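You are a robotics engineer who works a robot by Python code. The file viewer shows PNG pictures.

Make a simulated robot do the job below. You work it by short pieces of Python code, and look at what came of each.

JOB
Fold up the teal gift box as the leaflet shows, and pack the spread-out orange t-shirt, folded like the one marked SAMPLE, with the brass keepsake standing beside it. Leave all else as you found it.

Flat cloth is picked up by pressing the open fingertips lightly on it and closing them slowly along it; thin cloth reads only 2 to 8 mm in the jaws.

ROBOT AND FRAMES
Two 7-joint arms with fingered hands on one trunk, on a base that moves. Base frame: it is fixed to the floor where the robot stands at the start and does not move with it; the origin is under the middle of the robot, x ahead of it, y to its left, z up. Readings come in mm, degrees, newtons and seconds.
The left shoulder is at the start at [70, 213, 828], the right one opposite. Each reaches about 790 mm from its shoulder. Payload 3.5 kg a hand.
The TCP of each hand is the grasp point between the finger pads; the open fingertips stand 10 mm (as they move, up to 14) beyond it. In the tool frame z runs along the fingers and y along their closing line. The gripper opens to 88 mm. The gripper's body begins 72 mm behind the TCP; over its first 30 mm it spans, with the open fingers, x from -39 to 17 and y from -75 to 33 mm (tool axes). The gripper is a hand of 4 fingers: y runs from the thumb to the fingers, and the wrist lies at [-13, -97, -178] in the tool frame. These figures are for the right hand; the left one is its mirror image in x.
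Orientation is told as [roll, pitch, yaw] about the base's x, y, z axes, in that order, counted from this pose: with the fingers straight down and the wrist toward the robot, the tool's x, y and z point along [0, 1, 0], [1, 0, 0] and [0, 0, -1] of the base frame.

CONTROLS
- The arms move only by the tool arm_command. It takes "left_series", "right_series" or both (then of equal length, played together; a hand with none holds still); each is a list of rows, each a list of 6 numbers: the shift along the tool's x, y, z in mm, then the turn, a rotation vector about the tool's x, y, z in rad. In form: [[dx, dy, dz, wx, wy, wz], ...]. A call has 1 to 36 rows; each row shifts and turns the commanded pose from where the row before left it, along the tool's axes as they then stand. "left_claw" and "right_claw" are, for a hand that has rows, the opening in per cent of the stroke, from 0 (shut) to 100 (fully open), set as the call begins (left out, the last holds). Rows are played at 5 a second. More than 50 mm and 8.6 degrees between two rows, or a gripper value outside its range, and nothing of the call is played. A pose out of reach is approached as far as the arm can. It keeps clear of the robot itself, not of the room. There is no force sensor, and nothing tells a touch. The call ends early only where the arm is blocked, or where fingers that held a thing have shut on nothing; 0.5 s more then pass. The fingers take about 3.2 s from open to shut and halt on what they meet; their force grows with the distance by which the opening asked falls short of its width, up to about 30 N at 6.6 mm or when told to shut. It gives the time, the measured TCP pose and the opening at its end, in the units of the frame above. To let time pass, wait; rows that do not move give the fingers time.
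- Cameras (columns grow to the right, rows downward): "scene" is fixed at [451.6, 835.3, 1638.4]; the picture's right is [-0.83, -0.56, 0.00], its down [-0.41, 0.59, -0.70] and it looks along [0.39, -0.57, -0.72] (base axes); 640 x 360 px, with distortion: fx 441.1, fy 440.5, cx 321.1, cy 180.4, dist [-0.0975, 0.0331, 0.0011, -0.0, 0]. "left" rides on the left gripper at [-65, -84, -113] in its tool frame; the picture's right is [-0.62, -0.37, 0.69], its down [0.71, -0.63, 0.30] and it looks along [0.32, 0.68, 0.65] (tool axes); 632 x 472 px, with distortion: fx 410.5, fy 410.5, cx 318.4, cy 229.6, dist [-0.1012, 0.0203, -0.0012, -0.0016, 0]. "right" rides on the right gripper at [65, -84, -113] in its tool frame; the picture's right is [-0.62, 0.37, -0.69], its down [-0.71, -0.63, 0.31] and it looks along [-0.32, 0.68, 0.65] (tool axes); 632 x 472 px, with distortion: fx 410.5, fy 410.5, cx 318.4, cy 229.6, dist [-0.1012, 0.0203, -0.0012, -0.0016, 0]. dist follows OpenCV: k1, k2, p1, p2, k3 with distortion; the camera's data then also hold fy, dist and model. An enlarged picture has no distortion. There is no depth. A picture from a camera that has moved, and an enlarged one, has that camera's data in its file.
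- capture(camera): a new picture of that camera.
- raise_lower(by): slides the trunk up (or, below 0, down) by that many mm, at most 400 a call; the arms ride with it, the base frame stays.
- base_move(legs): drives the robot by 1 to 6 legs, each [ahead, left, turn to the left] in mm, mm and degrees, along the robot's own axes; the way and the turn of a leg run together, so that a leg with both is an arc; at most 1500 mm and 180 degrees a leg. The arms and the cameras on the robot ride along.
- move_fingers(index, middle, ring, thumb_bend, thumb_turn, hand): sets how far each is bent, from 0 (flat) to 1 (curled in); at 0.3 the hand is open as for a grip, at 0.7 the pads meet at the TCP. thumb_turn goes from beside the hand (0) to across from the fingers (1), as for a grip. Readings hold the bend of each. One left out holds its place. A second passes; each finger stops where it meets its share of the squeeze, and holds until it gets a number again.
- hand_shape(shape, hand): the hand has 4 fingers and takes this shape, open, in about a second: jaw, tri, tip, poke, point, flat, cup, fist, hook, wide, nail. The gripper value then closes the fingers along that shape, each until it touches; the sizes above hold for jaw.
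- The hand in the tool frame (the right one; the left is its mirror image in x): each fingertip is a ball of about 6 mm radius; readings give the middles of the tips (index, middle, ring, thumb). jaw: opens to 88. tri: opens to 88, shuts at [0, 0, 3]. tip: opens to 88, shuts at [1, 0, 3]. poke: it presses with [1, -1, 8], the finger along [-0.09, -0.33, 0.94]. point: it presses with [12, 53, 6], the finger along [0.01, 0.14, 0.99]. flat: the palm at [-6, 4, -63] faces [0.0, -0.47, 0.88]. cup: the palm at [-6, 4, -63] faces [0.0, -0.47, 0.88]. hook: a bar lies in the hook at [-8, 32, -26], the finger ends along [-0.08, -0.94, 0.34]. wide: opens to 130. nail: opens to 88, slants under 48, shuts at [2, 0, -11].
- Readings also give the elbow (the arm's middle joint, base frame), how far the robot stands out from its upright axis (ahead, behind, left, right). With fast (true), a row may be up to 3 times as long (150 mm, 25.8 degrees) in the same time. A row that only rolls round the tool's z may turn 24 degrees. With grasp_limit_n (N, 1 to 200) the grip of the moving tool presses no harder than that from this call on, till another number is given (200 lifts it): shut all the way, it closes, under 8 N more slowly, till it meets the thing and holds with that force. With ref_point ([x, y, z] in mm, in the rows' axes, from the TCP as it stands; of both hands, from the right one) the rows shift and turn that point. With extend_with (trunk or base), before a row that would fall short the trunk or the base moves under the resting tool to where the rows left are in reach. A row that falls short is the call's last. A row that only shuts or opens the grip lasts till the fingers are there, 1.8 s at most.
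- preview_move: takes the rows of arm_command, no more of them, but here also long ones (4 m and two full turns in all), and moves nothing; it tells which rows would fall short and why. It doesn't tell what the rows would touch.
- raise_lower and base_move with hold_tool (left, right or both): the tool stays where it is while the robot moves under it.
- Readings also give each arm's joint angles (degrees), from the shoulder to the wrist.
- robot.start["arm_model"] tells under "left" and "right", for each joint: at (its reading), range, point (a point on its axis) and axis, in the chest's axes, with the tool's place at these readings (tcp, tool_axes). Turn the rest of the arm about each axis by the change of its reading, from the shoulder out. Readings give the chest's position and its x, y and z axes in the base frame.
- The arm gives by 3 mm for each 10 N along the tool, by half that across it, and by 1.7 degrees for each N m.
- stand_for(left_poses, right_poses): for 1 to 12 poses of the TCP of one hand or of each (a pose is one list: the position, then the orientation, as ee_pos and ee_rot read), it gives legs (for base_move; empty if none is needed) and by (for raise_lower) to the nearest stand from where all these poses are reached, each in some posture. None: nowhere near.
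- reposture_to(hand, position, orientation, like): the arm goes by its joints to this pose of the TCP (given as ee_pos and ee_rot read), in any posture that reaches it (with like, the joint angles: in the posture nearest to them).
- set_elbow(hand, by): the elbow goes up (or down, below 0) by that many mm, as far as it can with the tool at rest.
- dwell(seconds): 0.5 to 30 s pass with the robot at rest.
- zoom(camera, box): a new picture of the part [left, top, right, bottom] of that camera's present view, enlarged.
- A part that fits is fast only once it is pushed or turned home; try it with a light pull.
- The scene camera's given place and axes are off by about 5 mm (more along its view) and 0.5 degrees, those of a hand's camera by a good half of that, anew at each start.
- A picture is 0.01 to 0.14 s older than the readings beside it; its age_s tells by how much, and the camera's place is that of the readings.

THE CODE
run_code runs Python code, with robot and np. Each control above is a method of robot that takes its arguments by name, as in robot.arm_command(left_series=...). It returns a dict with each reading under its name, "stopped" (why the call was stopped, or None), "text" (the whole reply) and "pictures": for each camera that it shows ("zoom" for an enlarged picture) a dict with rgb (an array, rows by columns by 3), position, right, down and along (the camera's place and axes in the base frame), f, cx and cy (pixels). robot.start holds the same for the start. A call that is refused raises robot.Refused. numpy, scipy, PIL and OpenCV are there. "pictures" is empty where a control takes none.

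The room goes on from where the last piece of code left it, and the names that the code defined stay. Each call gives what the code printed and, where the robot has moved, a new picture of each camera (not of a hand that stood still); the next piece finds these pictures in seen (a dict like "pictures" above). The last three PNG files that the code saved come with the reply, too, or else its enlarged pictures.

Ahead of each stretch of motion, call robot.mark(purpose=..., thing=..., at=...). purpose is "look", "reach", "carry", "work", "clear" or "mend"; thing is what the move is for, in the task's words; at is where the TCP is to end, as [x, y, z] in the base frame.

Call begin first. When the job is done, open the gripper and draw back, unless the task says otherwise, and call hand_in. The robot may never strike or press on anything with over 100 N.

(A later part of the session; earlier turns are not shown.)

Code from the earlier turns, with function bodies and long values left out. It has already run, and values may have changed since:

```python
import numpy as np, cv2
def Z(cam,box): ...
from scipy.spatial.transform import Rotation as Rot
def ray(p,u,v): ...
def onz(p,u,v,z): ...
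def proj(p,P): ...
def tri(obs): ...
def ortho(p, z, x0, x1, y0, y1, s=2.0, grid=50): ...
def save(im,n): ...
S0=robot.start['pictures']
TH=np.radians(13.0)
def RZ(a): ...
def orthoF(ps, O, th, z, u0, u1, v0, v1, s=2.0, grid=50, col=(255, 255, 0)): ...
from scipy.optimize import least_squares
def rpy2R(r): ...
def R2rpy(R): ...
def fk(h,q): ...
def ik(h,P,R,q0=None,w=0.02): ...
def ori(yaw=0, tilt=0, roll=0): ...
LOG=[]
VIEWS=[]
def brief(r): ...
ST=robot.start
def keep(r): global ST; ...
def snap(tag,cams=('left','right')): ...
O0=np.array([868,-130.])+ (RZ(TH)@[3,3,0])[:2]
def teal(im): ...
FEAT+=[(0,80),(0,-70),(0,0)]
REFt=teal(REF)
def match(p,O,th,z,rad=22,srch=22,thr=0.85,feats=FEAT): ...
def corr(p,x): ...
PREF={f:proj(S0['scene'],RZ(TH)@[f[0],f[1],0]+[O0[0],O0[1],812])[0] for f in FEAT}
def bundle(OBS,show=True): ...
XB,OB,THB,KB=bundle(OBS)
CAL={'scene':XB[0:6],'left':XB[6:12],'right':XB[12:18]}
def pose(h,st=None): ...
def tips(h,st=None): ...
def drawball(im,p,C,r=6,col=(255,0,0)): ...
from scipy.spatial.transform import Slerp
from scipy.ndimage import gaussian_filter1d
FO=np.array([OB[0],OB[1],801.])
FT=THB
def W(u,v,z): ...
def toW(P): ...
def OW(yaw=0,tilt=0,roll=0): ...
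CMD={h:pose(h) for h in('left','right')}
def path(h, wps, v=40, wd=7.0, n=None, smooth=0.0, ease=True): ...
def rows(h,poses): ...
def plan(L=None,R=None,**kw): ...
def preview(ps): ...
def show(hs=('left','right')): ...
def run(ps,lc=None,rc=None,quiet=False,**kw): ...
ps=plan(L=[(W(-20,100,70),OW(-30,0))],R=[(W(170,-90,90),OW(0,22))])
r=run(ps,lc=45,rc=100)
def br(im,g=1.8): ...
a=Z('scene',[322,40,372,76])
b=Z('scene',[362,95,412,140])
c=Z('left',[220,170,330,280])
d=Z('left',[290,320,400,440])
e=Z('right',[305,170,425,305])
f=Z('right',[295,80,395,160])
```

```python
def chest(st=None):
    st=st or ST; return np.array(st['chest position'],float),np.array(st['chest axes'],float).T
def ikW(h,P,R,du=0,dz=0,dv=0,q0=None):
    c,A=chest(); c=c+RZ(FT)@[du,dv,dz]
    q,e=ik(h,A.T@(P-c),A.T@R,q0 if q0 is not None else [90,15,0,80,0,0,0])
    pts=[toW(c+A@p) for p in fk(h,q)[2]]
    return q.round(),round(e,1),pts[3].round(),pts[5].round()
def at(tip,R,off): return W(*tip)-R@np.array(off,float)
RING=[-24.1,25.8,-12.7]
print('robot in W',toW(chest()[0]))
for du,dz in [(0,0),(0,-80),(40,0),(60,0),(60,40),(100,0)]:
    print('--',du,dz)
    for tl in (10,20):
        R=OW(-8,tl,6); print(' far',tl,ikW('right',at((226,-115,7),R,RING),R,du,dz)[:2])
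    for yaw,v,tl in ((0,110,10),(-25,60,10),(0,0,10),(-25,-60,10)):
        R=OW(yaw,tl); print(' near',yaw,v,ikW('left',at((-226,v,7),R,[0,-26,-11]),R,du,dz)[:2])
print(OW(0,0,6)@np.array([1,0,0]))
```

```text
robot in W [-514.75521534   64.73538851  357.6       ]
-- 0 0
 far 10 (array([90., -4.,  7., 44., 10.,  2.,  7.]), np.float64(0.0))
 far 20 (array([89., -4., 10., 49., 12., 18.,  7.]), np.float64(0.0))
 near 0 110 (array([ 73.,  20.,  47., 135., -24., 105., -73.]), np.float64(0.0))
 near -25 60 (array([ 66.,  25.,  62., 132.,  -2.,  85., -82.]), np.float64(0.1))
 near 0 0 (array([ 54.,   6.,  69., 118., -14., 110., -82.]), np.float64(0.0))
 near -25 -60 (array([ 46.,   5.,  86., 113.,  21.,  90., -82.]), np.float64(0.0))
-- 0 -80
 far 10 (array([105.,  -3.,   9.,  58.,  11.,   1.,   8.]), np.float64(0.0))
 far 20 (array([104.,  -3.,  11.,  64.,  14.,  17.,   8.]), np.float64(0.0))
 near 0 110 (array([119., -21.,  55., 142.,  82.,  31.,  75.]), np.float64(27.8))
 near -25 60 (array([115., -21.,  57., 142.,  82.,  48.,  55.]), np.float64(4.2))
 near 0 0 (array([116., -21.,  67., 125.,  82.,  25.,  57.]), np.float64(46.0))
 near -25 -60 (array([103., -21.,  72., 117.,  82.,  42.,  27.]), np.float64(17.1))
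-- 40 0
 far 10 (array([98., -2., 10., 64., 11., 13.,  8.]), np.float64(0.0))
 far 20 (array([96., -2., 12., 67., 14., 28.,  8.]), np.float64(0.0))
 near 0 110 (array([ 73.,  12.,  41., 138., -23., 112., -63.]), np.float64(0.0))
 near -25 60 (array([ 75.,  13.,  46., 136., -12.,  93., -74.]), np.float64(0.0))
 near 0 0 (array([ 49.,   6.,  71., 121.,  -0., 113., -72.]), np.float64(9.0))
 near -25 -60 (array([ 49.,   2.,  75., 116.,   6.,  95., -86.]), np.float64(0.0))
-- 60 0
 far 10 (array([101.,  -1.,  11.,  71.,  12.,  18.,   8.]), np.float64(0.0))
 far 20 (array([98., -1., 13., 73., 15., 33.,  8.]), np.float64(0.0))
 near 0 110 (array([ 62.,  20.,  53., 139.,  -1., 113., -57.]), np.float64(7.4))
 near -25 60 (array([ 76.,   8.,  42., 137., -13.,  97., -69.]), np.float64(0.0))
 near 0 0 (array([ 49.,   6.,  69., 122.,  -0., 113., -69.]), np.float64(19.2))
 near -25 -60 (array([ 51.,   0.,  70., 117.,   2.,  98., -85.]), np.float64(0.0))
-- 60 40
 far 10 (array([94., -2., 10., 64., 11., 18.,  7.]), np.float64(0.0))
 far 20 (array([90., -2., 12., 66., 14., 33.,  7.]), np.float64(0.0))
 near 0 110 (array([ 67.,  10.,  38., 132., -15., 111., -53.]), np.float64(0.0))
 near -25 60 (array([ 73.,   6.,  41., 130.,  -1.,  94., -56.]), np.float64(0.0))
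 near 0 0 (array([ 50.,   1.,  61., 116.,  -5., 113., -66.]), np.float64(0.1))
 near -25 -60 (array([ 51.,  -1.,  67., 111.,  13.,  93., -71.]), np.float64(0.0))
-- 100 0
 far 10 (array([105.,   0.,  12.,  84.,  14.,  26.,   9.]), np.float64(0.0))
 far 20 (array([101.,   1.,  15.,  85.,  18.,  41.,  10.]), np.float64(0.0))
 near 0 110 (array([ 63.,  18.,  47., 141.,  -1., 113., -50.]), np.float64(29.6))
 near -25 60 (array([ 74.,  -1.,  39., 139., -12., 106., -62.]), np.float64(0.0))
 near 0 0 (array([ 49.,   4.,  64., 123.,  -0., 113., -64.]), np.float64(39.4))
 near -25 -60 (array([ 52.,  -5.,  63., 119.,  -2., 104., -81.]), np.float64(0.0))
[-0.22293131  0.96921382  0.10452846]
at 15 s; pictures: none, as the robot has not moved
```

```python
TIPOBS=[]  # (hand, zoom picture, uv, point in base frame as told)
def tipobs(h,box,lst,tooltips):
    p=Z(h,box); P,R=pose(h)
    for i,uv in lst: TIPOBS.append((h,p,np.array(uv,float),P+R@np.array(tooltips[i])))
J=robot.start
tipobs('left',[340,360,450,455],[(3,(324,298))],J['left_fingertips'])
tipobs('left',[220,180,330,275],[(0,(1070-632,171)),(1,(987-632,280)),(2,(875-632,362))],J['left_fingertips'])
tipobs('right',[180,370,290,465],[(3,(257,770-472))],J['right_fingertips'])
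tipobs('right',[305,175,415,270],[(0,(800-632,640-472)),(1,(891-632,752-472)),(2,(1005-632,843-472))],J['right_fingertips'])
tipobs('left',[220,170,330,280],[(0,(380,326))],ST['left_fingertips'])
tipobs('left',[290,320,400,440],[(3,(922-632,114))],ST['left_fingertips'])
tipobs('right',[305,170,425,305],[(0,(224,660-472)),(1,(282,743-472)),(2,(372,851-472))],ST['right_fingertips'])
for f in [(20,90),(20,50),(20,0),(20,-50),(20,-90),(-15,80),(-15,30),(-15,-20),(-15,-70)]:
    if f not in FEAT: FEAT.append(f); PREF[f]=proj(S0['scene'],RZ(TH)@[f[0],f[1],0]+[O0[0],O0[1],812])[0]
def bundle2(OBS,TIPOBS):
    n=len(OBS)
    def res(x,dbg=False):
        sc=corr(S0['scene'],x[0:6]); C={'left':x[6:12],'right':x[12:18]}; z=x[18]; A={'left':x[19:22],'right':x[22:25]}
        PT={f:onz(sc,*PREF[f],z) for f in FEAT}
        out=[x[0:3]/0.5,x[3:6]/6,x[6:9]/0.35,x[9:12]/2.5,x[12:15]/0.35,x[15:18]/2.5,x[19:25]/2.5]
        for h,p,uv,X in TIPOBS:
            q=corr(p,C[h]); d=(proj(q,X)[0]-uv)/p['f']*np.linalg.norm(X-p['position']); out.append(d/0.8)
            if dbg: print(h,'tip',d.round(1),end='; ')
        if dbg: print()
        for i,(p,m) in enumerate(OBS):
            e=x[25+6*i:31+6*i]; out+=[e[:3]/0.2,e[3:]/1.3]
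            if not m: continue
            q=corr(p,C[p['cam']]+e); q['position']=q['position']+A[p['cam']]
            d=proj(q,[PT[f] for f,_,_ in m])-np.array([uv for _,uv,_ in m])
            d=d/0.5; out.append((d/np.sqrt(np.sqrt(1+(d/2)**2))).ravel())
            if dbg: print(p['cam'],p['tag'],len(m),'rms px',round(float(np.sqrt(np.median(d**2))*0.5),2),e.round(2))
        if dbg: return PT
        return np.concatenate(out)
    x0=np.zeros(25+6*n); x0[18]=805
    s=least_squares(res,x0); PT=res(s.x,True); cov=np.linalg.inv(s.jac.T@s.jac)
    print('scene',s.x[:6].round(2),'L',s.x[6:12].round(2),'R',s.x[12:18].round(2),'z',s.x[18].round(1),'+-',np.sqrt(cov[18,18]).round(1),'arm offs',s.x[19:25].round(1))
    A=np.array([[f[0],f[1]] for f in FEAT]); B=np.array([PT[f][:2] for f in FEAT])
    a=(A[:,0]+1j*A[:,1]); b=B[:,0]+1j*B[:,1]; k=np.vdot(a-a.mean(),b-b.mean())/np.vdot(a-a.mean(),a-a.mean()); c=b.mean()-k*a.mean()
    print('centre',np.round(c,1),'scale',abs(k).round(4),'heading',np.degrees(np.angle(k)).round(2))
    return s.x,np.array([c.real,c.imag]),np.angle(k),abs(k)
OBS=[]
for p in VIEWS:
    q=corr(p,CAL[p['cam']]); m=match(q,OB,THB,804,rad=18,srch=14,feats=FEAT); OBS.append((p,m))
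XB,OB2,THB2,KB=bundle2(OBS,TIPOBS)
```

```text
left tip [-0.2 -0.5]; left tip [0.3 0.4]; left tip [ 0.4 -0.3]; left tip [0.  0.3]; right tip [ 1.2 -1.2]; right tip [-0.3 -0.5]; right tip [-0.4 -0.5]; right tip [ 0.1 -0.6]; left tip [-0.5 -0.5]; left tip [0.3 0.9]; right tip [0.1 0.1]; right tip [0.1 1.2]; right tip [-0.5  1.9]; 
left start 12 rms px 0.09 [ 0.1  -0.04 -0.14  0.34 -0.37 -0.01]
right start 9 rms px 0.15 [ 0.1   0.07 -0.07  0.33 -1.09  0.03]
left raised 20 rms px 0.21 [ 0.16  0.13 -0.02 -0.16  0.53 -1.96]
right raised 27 rms px 0.12 [-0.01  0.03 -0.03 -0.06 -0.19  0.36]
left stand 9 rms px 0.17 [ 0.05  0.19 -0.16  0.44 -0.46 -1.18]
right stand 7 rms px 0.16 [-0.1  -0.03  0.    0.1   0.29 -0.54]
left pre 10 rms px 0.07 [-0.17 -0.35  0.27 -1.39  0.46  1.9 ]
right pre 1 rms px 0.12 [-0.1  -0.17  0.07 -1.71  0.84 -0.52]
scene [-0.35  0.11  0.29 -2.65 -2.13 13.37] L [ 0.31  0.04 -0.17  1.21  2.87 -3.99] R [-0.44 -0.18 -0.08  0.42  2.2   5.24] z 805.1 +- 2.2 arm offs [ 0.1 -1.7  4.8 -1.6  3.  -3.4]
centre (868.3-121.2j) scale 0.9846 heading 12.65
at 15 s; pictures: 074_zoom.png, 075_zoom.png, 076_zoom.png
```

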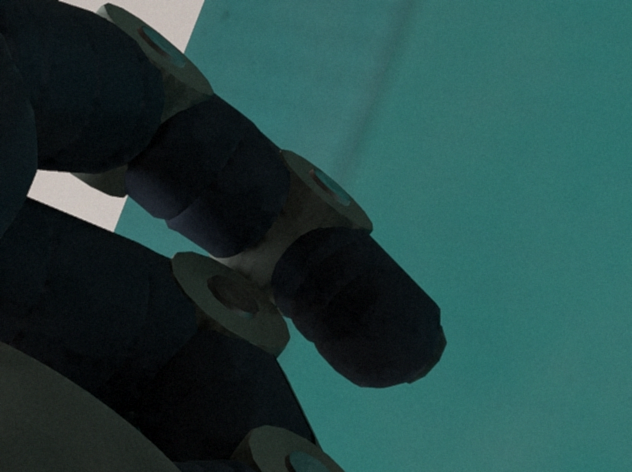

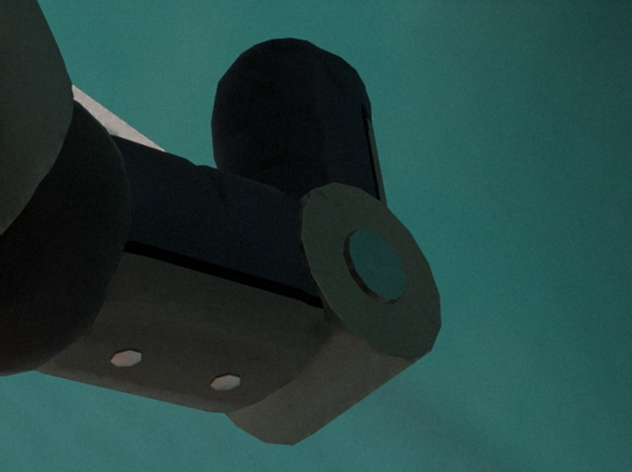

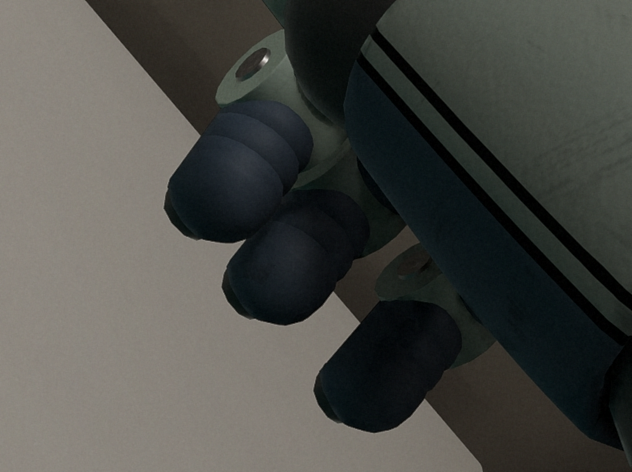

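```python
CAL={'scene':XB[0:6],'left':XB[6:12],'right':XB[12:18]}
AOFF={'left':XB[19:22].copy(),'right':XB[22:25].copy()}
FO=np.array([OB2[0],OB2[1],802.1]); FT=THB2
def at(h,tip,R,off=(0,0,0)): return (W(*tip)-AOFF[h]-R@np.array(off,float),R)
def cc(p,cam):
    q=corr(p,CAL[cam])
    if cam!='scene': q['position']=q['position']+AOFF[cam]
    return q
def CZ(cam,box): return cc(Z(cam,box),cam)
def CP(cam): return cc(robot.capture(camera=cam)['pictures'][cam],cam)
def show(hs=('left','right')):
    for h in hs:
        P,R=pose(h); e=P-CMD[h][0]; a=np.degrees(Rot.from_matrix(R@CMD[h][1].T).as_rotvec())@RZ(FT)
        print(h,'tcp',toW(P+AOFF[h]).round(1),'err',(e@RZ(FT)).round(1),'rot err',a.round(1),'gap',ST[h+'_finger_gap'],'q',np.round(ST[h+'_joint angles']))
        print('   tips',toW(tips(h)+AOFF[h]).round(1).tolist(),'tool',ST[h+'_fingertips'])
RR=OW(-8,13,12); RL=OW(-30,0)
ps=plan(L=[at('left',(0,100,35),RL),at('left',(0,100,15),RL)],R=[at('right',(226,-105,40),RR,RING),at('right',(226,-105,12),RR,RING)],v=[25,12],smooth=0.6)
preview(ps)
r=run(ps,lc=100)
def around(cam,P,half=30):
    p=CP(cam); uv=proj(p,P)[0]; d=np.linalg.norm(np.array(P)-p['position']); s=half*p['f']/d
    h,w=p['rgb'].shape[:2]; sx,sy=s*w/h,s
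    sx=max(sx,w/14); sy=max(sy,h/14)
    x=np.clip(uv[0],sx,w-sx); y=np.clip(uv[1],sy,h-sy)
    return CZ(cam,[int(x-sx),int(y-sy),int(x+sx),int(y+sy)])
a=around('right',W(220,-100,5),28); b=around('scene',W(220,-100,15),50)
save(br(a['rgb'],1.4),'a.png'); save(br(b['rgb'],1.4),'b.png')
```

```text
every row is in reach
left fingertips at the last pose, as now bent (base frame): [[871.0, -30.0, 824.0], [845.0, -14.0, 853.0], [847.0, 0.0, 859.0], [821.0, -14.0, 824.0]]
right fingertips at the last pose, as now bent (base frame): [[1112.0, -148.0, 826.0], [1117.0, -162.0, 819.0], [1113.0, -177.0, 819.0], [1118.0, -118.0, 856.0]]
t 17.0 chest z 1158.6
left tcp [1.000e-01 1.001e+02 1.560e+01] err [0.1 0.1 0.6] rot err [0.  0.1 0.3] gap 85.8 q [104.  16.  44. 101.  23.  23. -42.]
   tips [[41.8, 76.7, 13.6], [0.6, 108.3, 54.5], [5.5, 121.5, 61.5], [-43.6, 124.7, 14.9]] tool [[0.2, 47.8, 1.9], [7.3, -3.7, -38.9], [21.2, -6.0, -45.9], [-0.3, -50.1, 0.8]]
right tcp [207.4 -75.1  -0.7] err [-0.4 -0.3  0.1] rot err [0.1 0.2 0. ] gap 40.0 q [95. -5.  1. 54.  3. 10. 18.]
   tips [[232.0, -76.4, 20.2], [233.5, -90.9, 13.2], [225.7, -105.3, 11.9], [242.7, -49.4, 49.2]] tool [[6.5, 28.4, -14.1], [-8.8, 31.0, -9.5], [-24.1, 25.8, -12.7], [40.2, 40.0, -34.4]]
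at 17 s; pictures: scene, right, left, a.png, b.png
```

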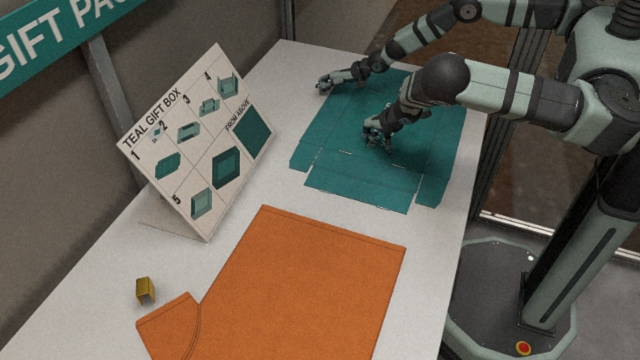

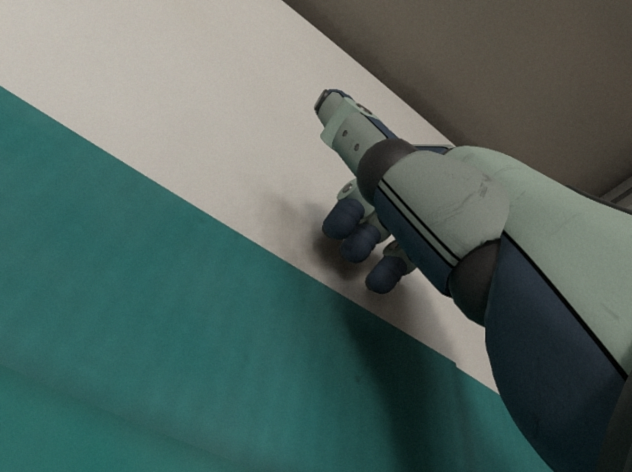

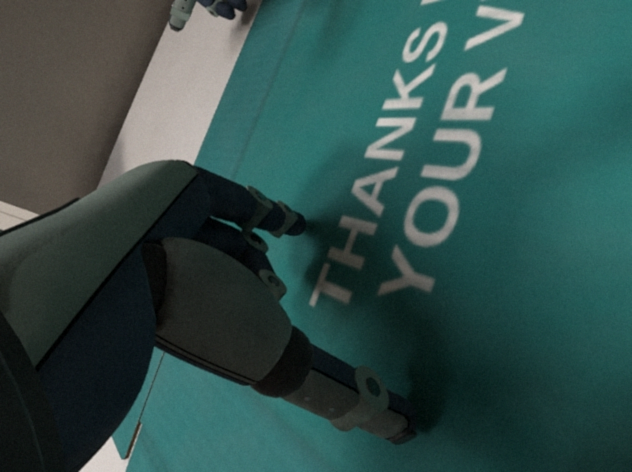

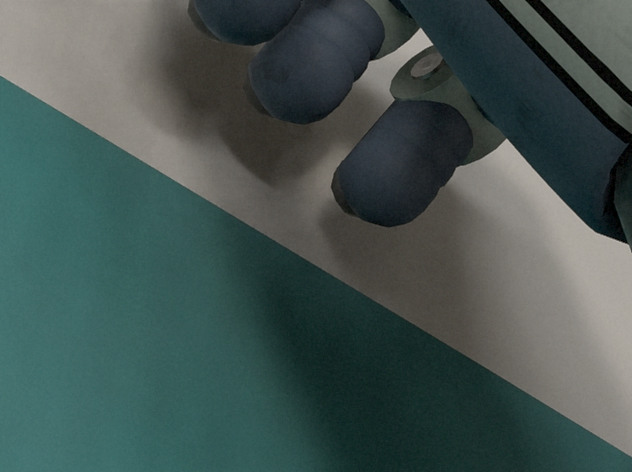

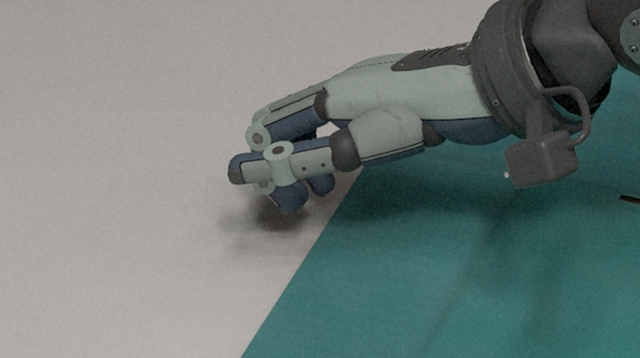

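```python
np.set_printoptions(suppress=True,linewidth=200)
def rel(h,du=0,dv=0,dz=0): return (CMD[h][0]+RZ(FT)@[du,dv,dz],CMD[h][1])
def step(L=None,R=None,n=1,**kw):
    ps={}
    for h,d in(('left',L),('right',R)):
        if d is not None: ps[h]=[rel(h,*(np.array(d,float)*(i+1)/n)) for i in range(n)]
    return run(ps,**kw)
r=step(L=(0,0,-5),R=(-2,0,-5),n=2)
```

```text
t 18.0 chest z 1158.2
left tcp [ -0.1 100.3  10.9] err [-0.1  0.3  0.9] rot err [0.  0.1 0.3] gap 85.8 q [102.  16.  45. 100.  23.  23. -43.]
   tips [[41.5, 76.8, 8.9], [0.3, 108.4, 49.8], [5.2, 121.6, 56.8], [-43.8, 124.8, 10.2]] tool [[0.2, 47.8, 1.9], [7.3, -3.7, -38.9], [21.2, -6.0, -45.9], [-0.3, -50.1, 0.8]]
right tcp [205.8 -75.2  -4.8] err [ 0.1 -0.3  1. ] rot err [0.1 0.2 0. ] gap 40.0 q [94. -5.  1. 53.  3. 10. 18.]
   tips [[230.5, -76.5, 16.1], [232.0, -91.0, 9.1], [224.1, -105.4, 7.8], [241.2, -49.4, 45.1]] tool [[6.5, 28.4, -14.1], [-8.8, 31.0, -9.5], [-24.1, 25.8, -12.7], [40.2, 40.0, -34.4]]
at 18 s; pictures: scene, right, left
```

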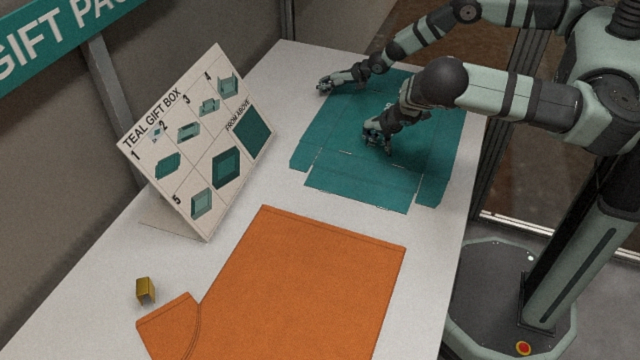

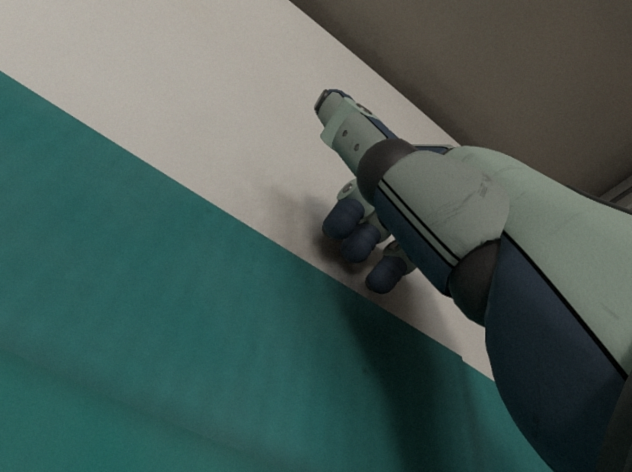

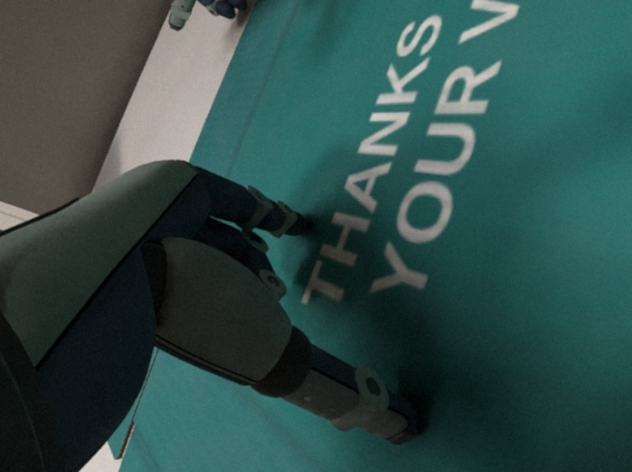

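```python
pl=robot.capture(camera='left')['pictures']['left']; q=cc(pl,'left')
m=match(q,FO[:2],FT,805,rad=18,srch=10,feats=FEAT); print(len(m))
X=np.array([W(f[0]*KB,f[1]*KB,3) for f,_,_ in m]); uv=np.array([x for _,x,_ in m])
def rs(x):
    qq=corr(q,np.r_[x[:3],0,0,0]); qq['position']=qq['position']+RZ(FT)@x[3:]
    return np.r_[((proj(qq,X)-uv)/0.3).ravel(),x[:3]/0.3]
s=least_squares(rs,np.zeros(6)); print(s.x.round(2),np.sqrt(np.diag(np.linalg.inv(s.jac.T@s.jac))).round(2))
a=around('right',W(220,-100,5),22); b=around('left',W(42,77,5),20); c=around('left',W(-44,125,5),20); d=around('scene',W(222,-100,5),30)
save(br(np.vstack([np.hstack([a['rgb'],b['rgb']]),np.hstack([c['rgb'],cv2.resize(d['rgb'][:,80:560],(632,472))])]),1.8),'a.png')
```

```text
7
[-0.07 -0.05  0.25  3.21  2.23 -0.15] [0.18 0.2  0.08 0.45 0.5  0.51]
at 18 s; pictures: a.png
```

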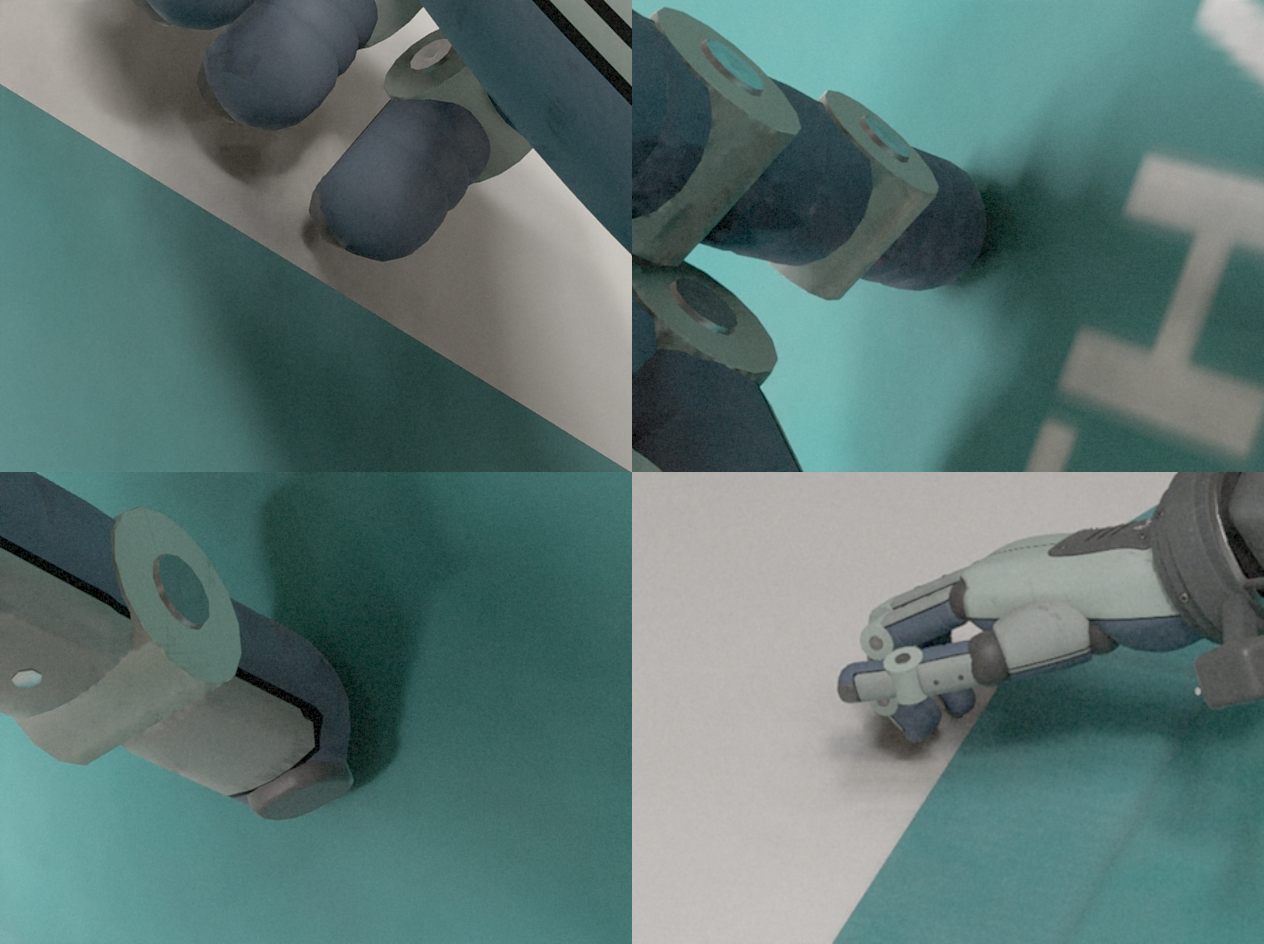

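```python
robot.mark(purpose='work',thing='far long wall of the teal gift box',at=W(100,-75,45).tolist())
r=step(L=(0,0,-3.5),R=(-1,0,-2),n=2)
a=around('right',W(220,-100,5),22); save(br(a['rgb']),'a.png')
for uv in [(0,84),(632,470)]: pass
```

```text
t 18.8 chest z 1158.3
left tcp [ 0.3 99.8  9. ] err [ 0.3 -0.2  2.5] rot err [0.  0.  0.3] gap 80.0 q [102.  16.  45. 100.  22.  23. -43.]
   tips [[41.2, 77.7, 6.7], [0.7, 108.0, 47.9], [5.5, 121.2, 54.9], [-44.3, 124.5, 7.5]] tool [[1.0, 46.5, 2.3], [7.3, -3.7, -38.9], [21.2, -6.0, -45.9], [-0.6, -50.9, 1.5]]
right tcp [204.7 -74.8  -7.5] err [-0.1  0.   0.3] rot err [0.1 0.2 0. ] gap 40.0 q [94. -5.  1. 53.  3. 10. 18.]
   tips [[229.3, -76.1, 13.4], [230.8, -90.6, 6.4], [223.0, -105.0, 5.1], [240.0, -49.1, 42.4]] tool [[6.5, 28.4, -14.1], [-8.8, 31.0, -9.5], [-24.1, 25.8, -12.7], [40.2, 40.0, -34.4]]
at 19 s; pictures: scene, left, a.png
```

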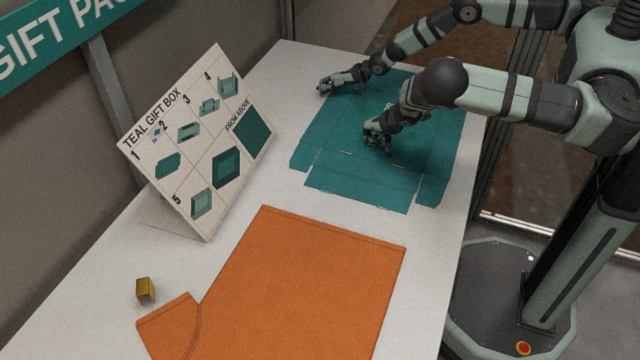

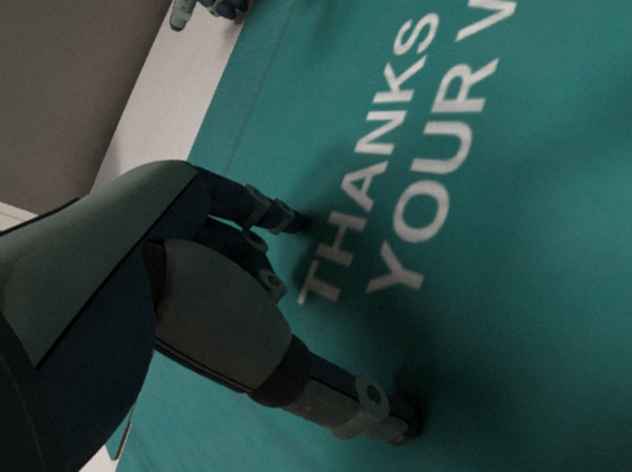

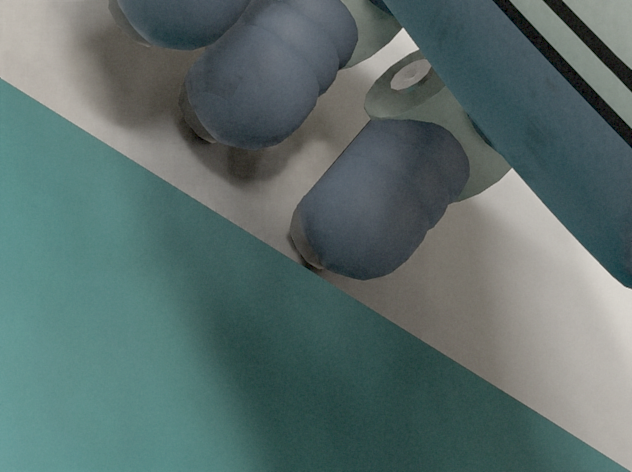

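```python
run({'left':[rel('left',0,0,-0.7),rel('left',0,0,-1.2),rel('left',0,0,-1.2),rel('left',0,0,-1.2)],'right':[rel('right',-1,0,-1.5),rel('right',-3,0,-1.5),rel('right',-5,0,-1.5),rel('right',-7,0,-1.5)]})
a=around('right',W(216,-100,5),22); b=around('scene',W(216,-100,5),30); save(br(np.hstack([a['rgb'],cv2.resize(b['rgb'][:,80:560],(632,472))])),'a.png')
```

```text
t 20.2 chest z 1158.3
left tcp [-0.5 99.9  8.4] err [-0.5 -0.1  3.1] rot err [0.1 0.3 0.3] gap 81.9 q [102.  16.  45. 100.  23.  23. -43.]
   tips [[43.6, 73.3, 7.6], [0.0, 107.9, 47.3], [4.9, 121.1, 54.4], [-45.1, 124.5, 7.2]] tool [[-1.2, 51.5, 0.6], [7.3, -3.7, -38.9], [21.2, -6.0, -45.9], [-0.6, -50.9, 1.5]]
right tcp [197.9 -75.4  -7.5] err [ 0.1 -0.6  1.8] rot err [0.  0.1 0.2] gap 40.0 q [95. -5.  1. 56.  3. 12. 18.]
   tips [[222.5, -76.6, 13.5], [224.1, -91.1, 6.5], [218.6, -107.2, 5.3], [233.1, -49.5, 42.4]] tool [[6.5, 28.4, -14.1], [-8.8, 31.0, -9.5], [-25.4, 28.4, -12.5], [40.2, 40.0, -34.4]]
at 21 s; pictures: scene, right, a.png
```

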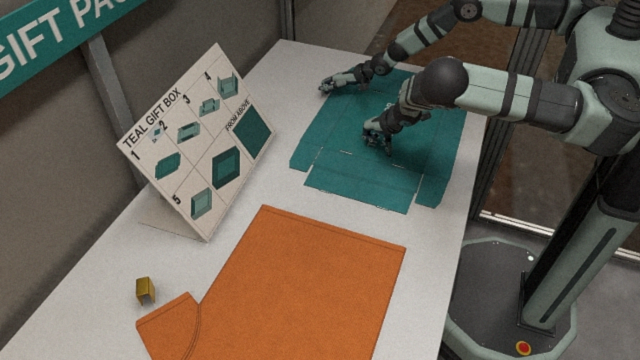

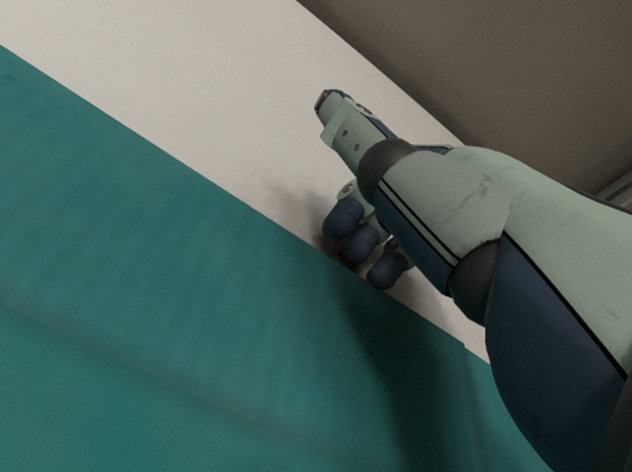

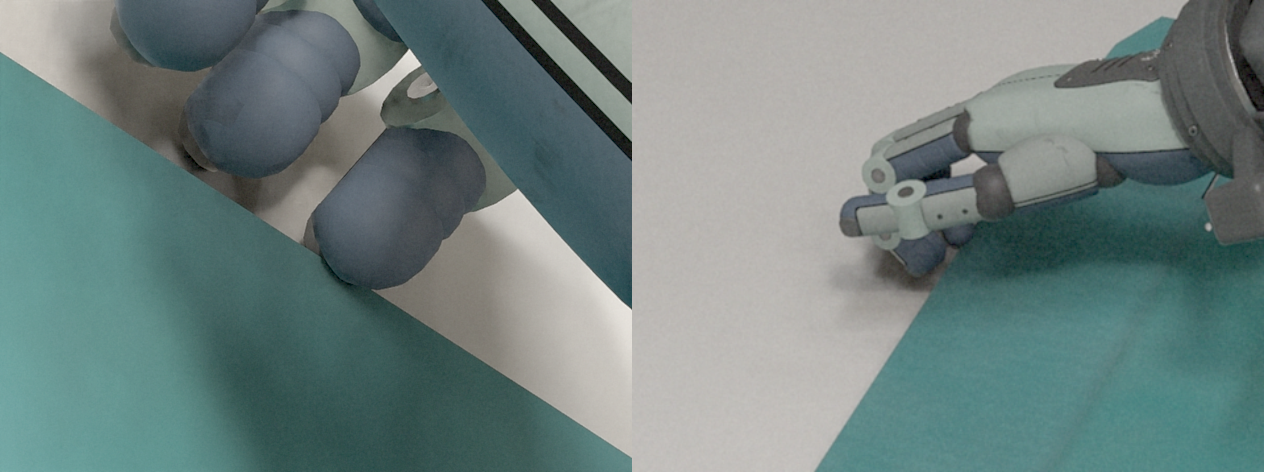

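```python
run({'right':[rel('right',-1.5,0,0.5),rel('right',-2.5,0,3),rel('right',-3.2,0,6),rel('right',-4,0,10),rel('right',-5,0,14)]}); show(['left'])
a=around('right',W(214,-100,15),22); b=around('scene',W(214,-100,15),60); save(br(np.hstack([a['rgb'],cv2.resize(b['rgb'][:,80:560],(632,472))])),'a.png')
```

```text
t 24.1 chest z 1158.2
right tcp [192.2 -75.7   5.3] err [-0.6 -0.9  0.6] rot err [0.1 0.2 0. ] gap 40.0 q [99. -5.  1. 61.  3. 14. 18.]
   tips [[216.8, -77.0, 26.2], [217.6, -91.5, 17.5], [210.9, -106.1, 18.0], [227.5, -49.9, 55.2]] tool [[6.5, 28.4, -14.1], [-9.3, 29.9, -8.1], [-24.2, 26.3, -12.7], [40.2, 40.0, -34.4]]
left tcp [ 1.6 98.3 10.5] err [ 1.6 -1.7  5.2] rot err [-0.4 -0.5  0.3] gap 72.6 q [102.  16.  45. 100.  22.  24. -44.]
   tips [[38.9, 78.3, 7.3], [1.6, 106.7, 49.4], [6.4, 120.0, 56.3], [-39.3, 121.1, 8.4]] tool [[1.1, 42.3, 3.7], [7.3, -3.7, -38.9], [21.2, -6.0, -45.9], [-0.4, -46.8, 1.6]]
at 25 s; pictures: scene, right, left, a.png
```

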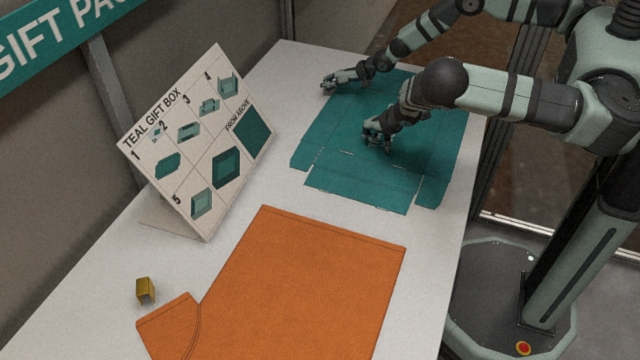

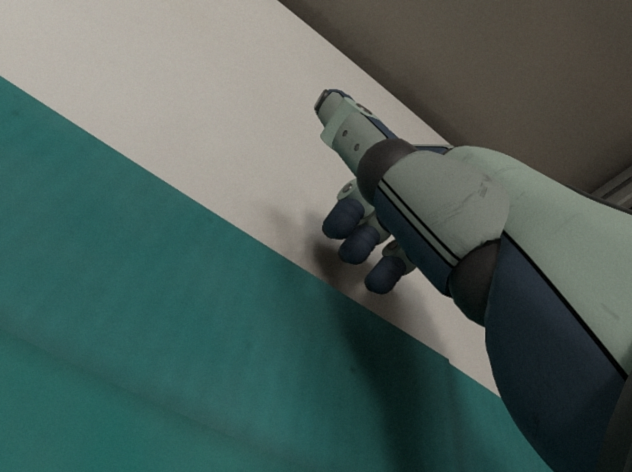

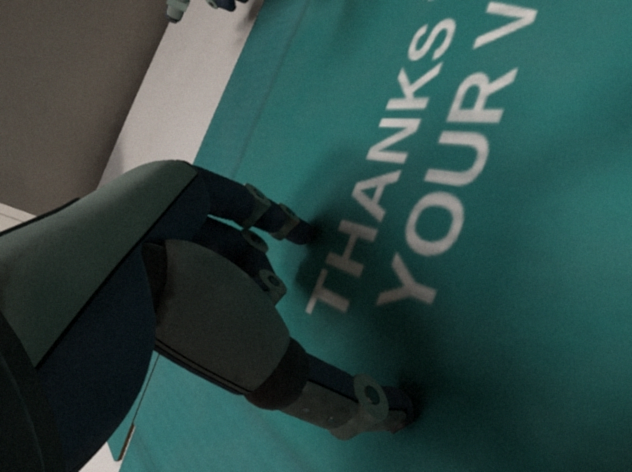

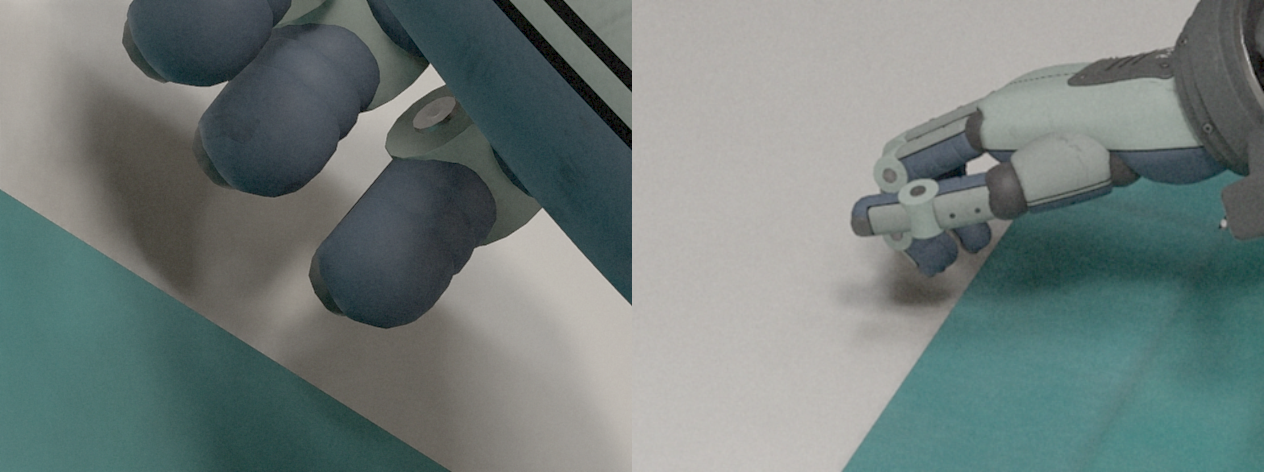

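```python
def sceneviews():
    return [CP('scene')]+[CZ('scene',[x,y,x+120,y+67]) for x in (270,380) for y in (45,105,160)]
def locate(ps=None,feats=None,srch=16,th=None,O=None):
    ps=ps or sceneviews()
    O=FO[:2] if O is None else O; th=FT if th is None else th
    im=orthoF(ps,O,th,FO[2]+3,-300,300,-400,400,2.0/KB,0); t=teal(im); A=[];B=[]; s=2.0/KB
    for (u,v) in (feats or FEAT):
        r=int(round((260-u)*2)); c=int(round((360-v)*2)); R=32; S=srch*2
        r2=int(round((300-u*KB)*s)); c2=int(round((400-v*KB)*s))
        m=cv2.matchTemplate(t[r2-R-S:r2+R+S,c2-R-S:c2+R+S],REFt[r-R:r+R,c-R:c+R],cv2.TM_CCOEFF_NORMED); _,mx,_,(x,y)=cv2.minMaxLoc(m)
        if mx>0.88 and 0<x<2*S and 0<y<2*S: A.append((u+1j*v)*KB); B.append(300-(r2+y-S)/s+1j*(400-(c2+x-S)/s))
    A=np.array(A);B=np.array(B); ok=np.ones(len(A),bool)
    for it in range(4):
        a=A[ok];b=B[ok]; k=np.vdot(a-a.mean(),b-b.mean()); k/=abs(k); c=b.mean()-k*a.mean(); e=abs(k*A+c-B); ok=e<max(1.5,np.median(e)*2)
    print('n',ok.sum(),'shift',np.round(c,1),'turn',np.degrees(np.angle(k)).round(2),'res',e[ok].mean().round(2)); return c,np.angle(k)
locate()
for L in LOG[-6:]: print(L['t'],L['left_finger_gap'],L['left_bend'],L['right_bend'],L['left_shape'])
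print(ST['text'])
b=around('scene',W(0,100,25),70); c=around('left',W(40,78,5),25); save(br(b['rgb']),'a.png'); save(br(c['rgb']),'b.png')
```

```text
n 16 shift (-5.9+0.8j) turn -1.22 res 1.16
14.8 39.4 [0.6, 0.93, 0.95, 0.39, 1.0] [0.59, 0.52, 0.58, 0.75, 0.13] nail
17.0 85.8 [0.31, 0.93, 0.95, 0.3, 0.97] [0.59, 0.52, 0.58, 0.75, 0.13] nail
18.0 85.8 [0.31, 0.93, 0.95, 0.3, 0.97] [0.59, 0.52, 0.58, 0.75, 0.13] nail
18.8 80.0 [0.31, 0.93, 0.95, 0.34, 0.98] [0.59, 0.52, 0.58, 0.75, 0.13] nail
20.2 81.9 [0.29, 0.93, 0.95, 0.36, 0.98] [0.59, 0.53, 0.55, 0.75, 0.13] nail
24.1 72.6 [0.37, 0.93, 0.95, 0.38, 0.99] [0.59, 0.53, 0.58, 0.75, 0.13] nail
t: 24.1
left_ee_pos: [848.2, -23.3, 807.8]
left_ee_rot: [-0.1, -0.6, -17.0]
left_finger_gap: 72.6
left_shape: nail
left_bend: [0.37, 0.93, 0.95, 0.38, 0.99]
left_fingertips: [[1.1, 42.3, 3.7], [7.3, -3.7, -38.9], [21.2, -6.0, -45.9], [-0.4, -46.8, 1.6]]
left_joint angles: [102.2, 16.3, 44.6, 99.8, 21.9, 23.6, -43.5]
left_elbow: [637.0, 177.1, 1199.1]
right_ee_pos: [1074.0, -156.0, 810.8]
right_ee_rot: [12.4, -12.5, 1.9]
right_finger_gap: 40.0
right_shape: hook
right_bend: [0.59, 0.53, 0.58, 0.75, 0.13]
right_fingertips: [[6.5, 28.4, -14.1], [-9.3, 29.9, -8.1], [-24.2, 26.3, -12.7], [40.2, 40.0, -34.4]]
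right_joint angles: [98.7, -5.0, 1.0, 61.2, 2.8, 13.5, 18.3]
right_elbow: [748.1, -272.0, 1174.0]
right joints allow a turn about the tool's z of: [50.0, -50.0]
trunk travel left (down, up): [-721.0, 119.0]
robot x, y, heading: [354.3, -172.6, 12.7]
stands out: [760.0, 260.0, 350.0, 270.0]
chest position: [354.9, -171.0, 1158.2]
chest axes: [[0.9745, 0.2244, -0.0033], [-0.2244, 0.9745, 0.0001], [0.0032, 0.0006, 1.0]]
at 28 s; pictures: a.png, b.png
```

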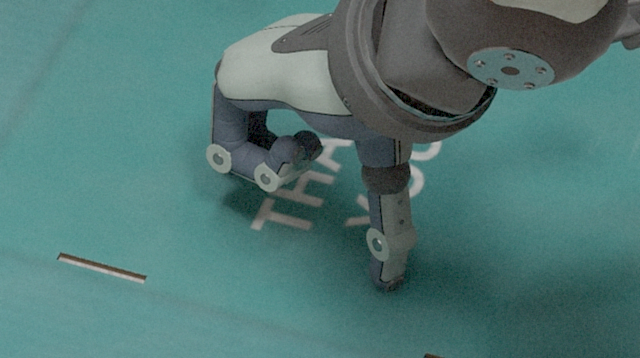

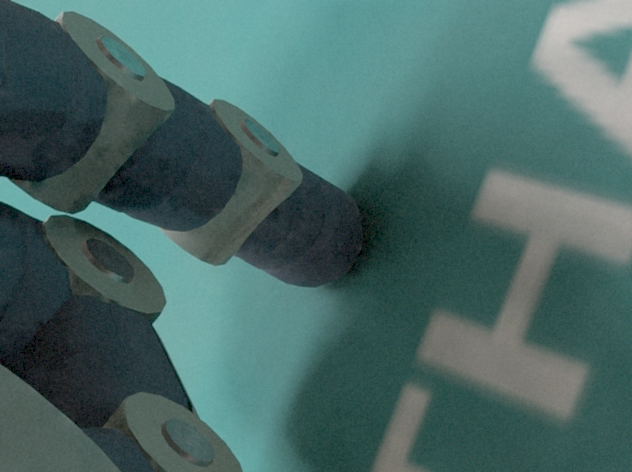

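```python
r=robot.capture(camera='left'); print([k for k in r.keys()][:8], r.get('left_fingertips'), r.get('t'))
robot.mark(purpose='mend',thing='hold on the floor of the teal gift box',at=W(10,60,30).tolist())
RL=OW(-60,-18)
FLAT=[9,89,-17]
ps=plan(L=[rel('left',0,0,25),at('left',(55,10,45),RL,FLAT)],R=[at('right',(224,-80,20),OW(-5,13,13),RING)],smooth=0.7)
preview(ps); run(ps)
keep(robot.hand_shape(shape='flat',hand='left')); show(['left']); print(ST['left_bend'])
c,th=locate()
```

```text
['stopped', 'text', 'taken', 'pictures'] None None
every row is in reach
left fingertips at the last pose, as now bent (base frame): [[878.0, -65.0, 838.0], [864.0, -40.0, 893.0], [873.0, -30.0, 900.0], [819.0, -7.0, 867.0]]
right fingertips at the last pose, as now bent (base frame): [[1103.0, -125.0, 835.0], [1108.0, -138.0, 827.0], [1106.0, -154.0, 827.0], [1107.0, -95.0, 865.0]]
t 32.7 chest z 1158.4
left tcp [ 2.7 83.9 57. ] err [0.5 0.5 0.7] rot err [ 0.2 -0.2  0.1] gap 83.2 q [111.   4.  42.  83.  28. -18. -63.]
   tips [[25.6, 44.0, 40.0], [13.2, 80.0, 95.2], [25.2, 87.0, 102.6], [-22.1, 124.7, 71.8]] tool [[-0.3, 49.0, 1.9], [7.3, -3.7, -38.9], [21.2, -6.0, -45.9], [-1.0, -50.0, 0.8]]
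right tcp [204.  -51.2   7.7] err [-0.2 -0.6 -0. ] rot err [-0.1  0.2 -0.2] gap 40.0 q [97. -6.  1. 56.  2. 10. 17.]
   tips [[228.7, -51.6, 28.7], [230.1, -65.9, 19.8], [224.2, -80.8, 20.1], [238.0, -24.4, 58.0]] tool [[6.5, 28.4, -14.1], [-9.3, 29.9, -8.1], [-24.2, 26.3, -12.7], [40.2, 40.0, -34.4]]
left tcp [ 2.8 83.7 57. ] err [0.5 0.4 0.7] rot err [ 0.1 -0.2  0.2] gap 80.6 q [111.   4.  42.  83.  28. -18. -63.]
   tips [[34.8, 12.5, 48.6], [53.9, 12.7, 42.3], [63.5, 33.7, 46.4], [-7.7, 19.2, 77.7]] tool [[-8.2, 76.5, -16.0], [8.4, 87.4, -12.9], [27.3, 73.5, -12.6], [-41.4, 41.6, -35.5]]
[0.04, 0.02, 0.09, 0.33, 0.18]
n 26 shift (-5.8+1j) turn -1.32 res 0.59
at 34 s; pictures: scene, right, left, 130_zoom.png, 131_zoom.png, 132_zoom.png
```

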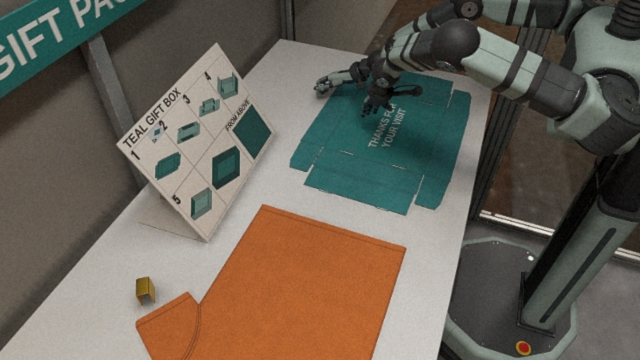

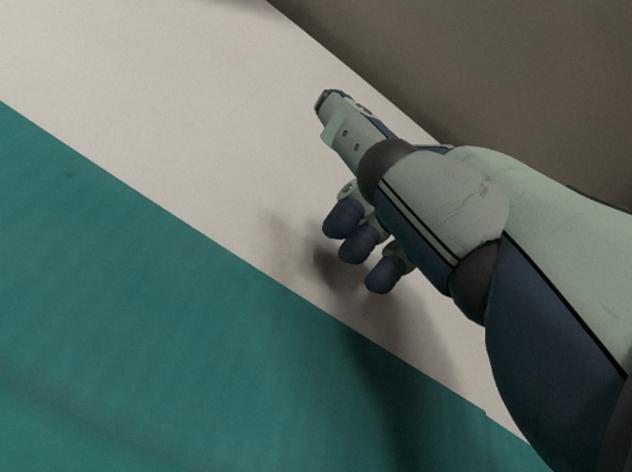

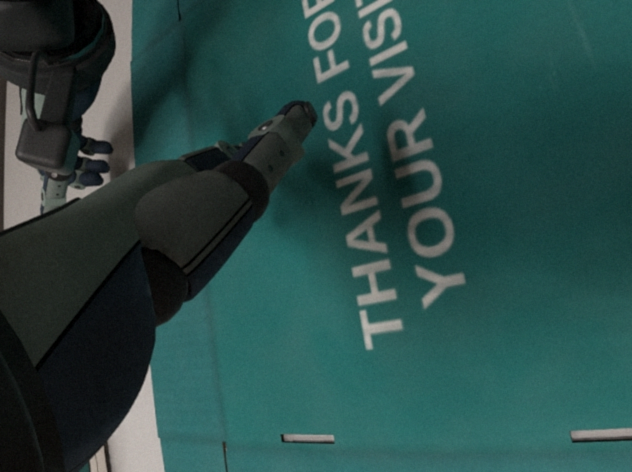

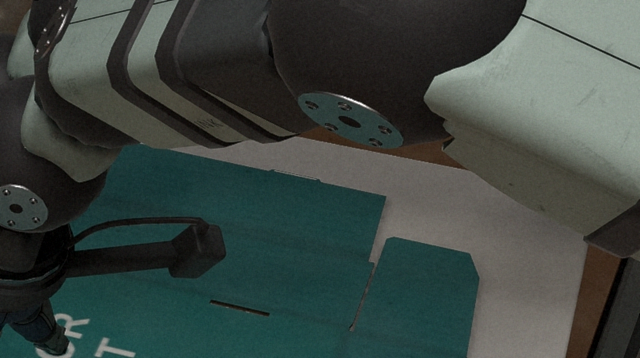

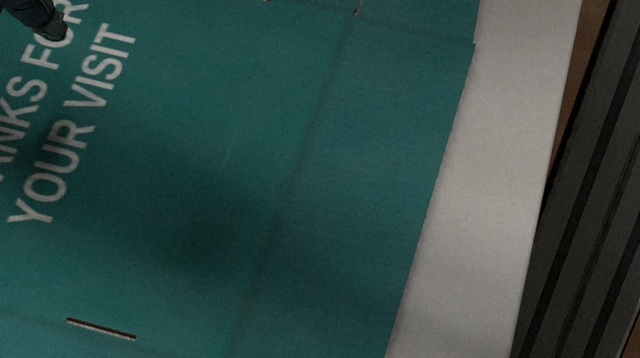

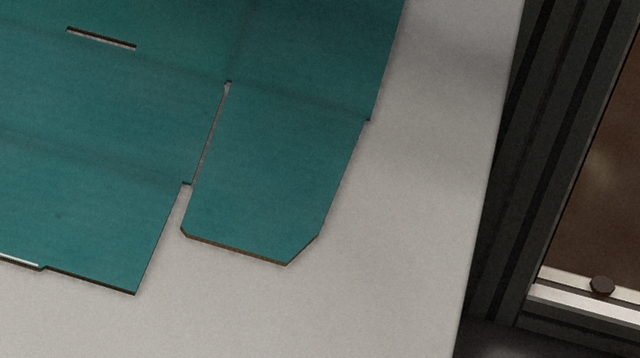

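```python
FO0=FO.copy(); FT0=FT   # table frame kept for later
def reframe(c,th):
    global FO,FT
    FO=FO+RZ(FT)@[c.real,c.imag,0]; FT=FT+th
reframe(c,th)
LM=[8.4,87.4,-12.9]
RL=OW(-59,-18,-2); RR=OW(-4,13,15)
ps=plan(L=[at('left',(62,5,12),RL,LM),at('left',(62,5,-1),RL,LM)],R=[at('right',(226,-78,9),RR,RING),at('right',(224,-78,4.4),RR,RING)],v=[14,6],smooth=0.4)
run(ps)
def edge_pts(p,z,u0,u1,vs):
    out=[]
    for v in vs:
        us=np.arange(u0,u1,0.1*np.sign(u1-u0)); uv=proj(p,[W(u,v,z) for u in us]).astype(np.float32)
        t=cv2.remap(teal(p['rgb']),uv[:,0:1],uv[:,1:2],cv2.INTER_LINEAR).ravel()
        k=np.argmax(t<0.5*np.median(t[:20])); out.append(round(float(us[k]),1))
    return out
a=around('right',W(216,-75,5),26); print('edge',edge_pts(a,1.5,205,230,[-55,-65,-75,-85,-95]))
b=around('left',W(214,-65,12),40); save(br(np.hstack([a['rgb'],b['rgb']])),'a.png')
```

```text
t 35.3 chest z 1158.6
left tcp [11.6 75.2 17. ] err [ 1.2 -0.4  3. ] rot err [-0.5 -0.7 -0. ] gap 0.0 q [104.   2.  41.  76.  24. -18. -65.]
   tips [[44.3, 1.8, 10.0], [65.1, 2.0, 6.4], [75.5, 20.8, 8.7], [11.7, 9.4, 41.5]] tool [[-9.5, 78.4, -16.6], [8.5, 89.3, -16.8], [27.0, 78.2, -16.3], [-34.4, 47.0, -39.2]]
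right tcp [203.3 -48.7  -6. ] err [-0.5 -0.1  0.9] rot err [0.2 0.2 0.1] gap 40.0 q [95. -5.  2. 56. -1. 13. 17.]
   tips [[227.9, -49.3, 15.0], [229.7, -63.3, 5.6], [224.1, -78.3, 5.2], [236.5, -23.2, 45.4]] tool [[6.5, 28.4, -14.1], [-9.3, 29.9, -8.1], [-24.2, 26.3, -12.7], [40.2, 40.0, -34.4]]
edge [219.3, 219.5, 219.9, 219.7, 219.8]
at 35 s; pictures: scene, right, left, a.png
```

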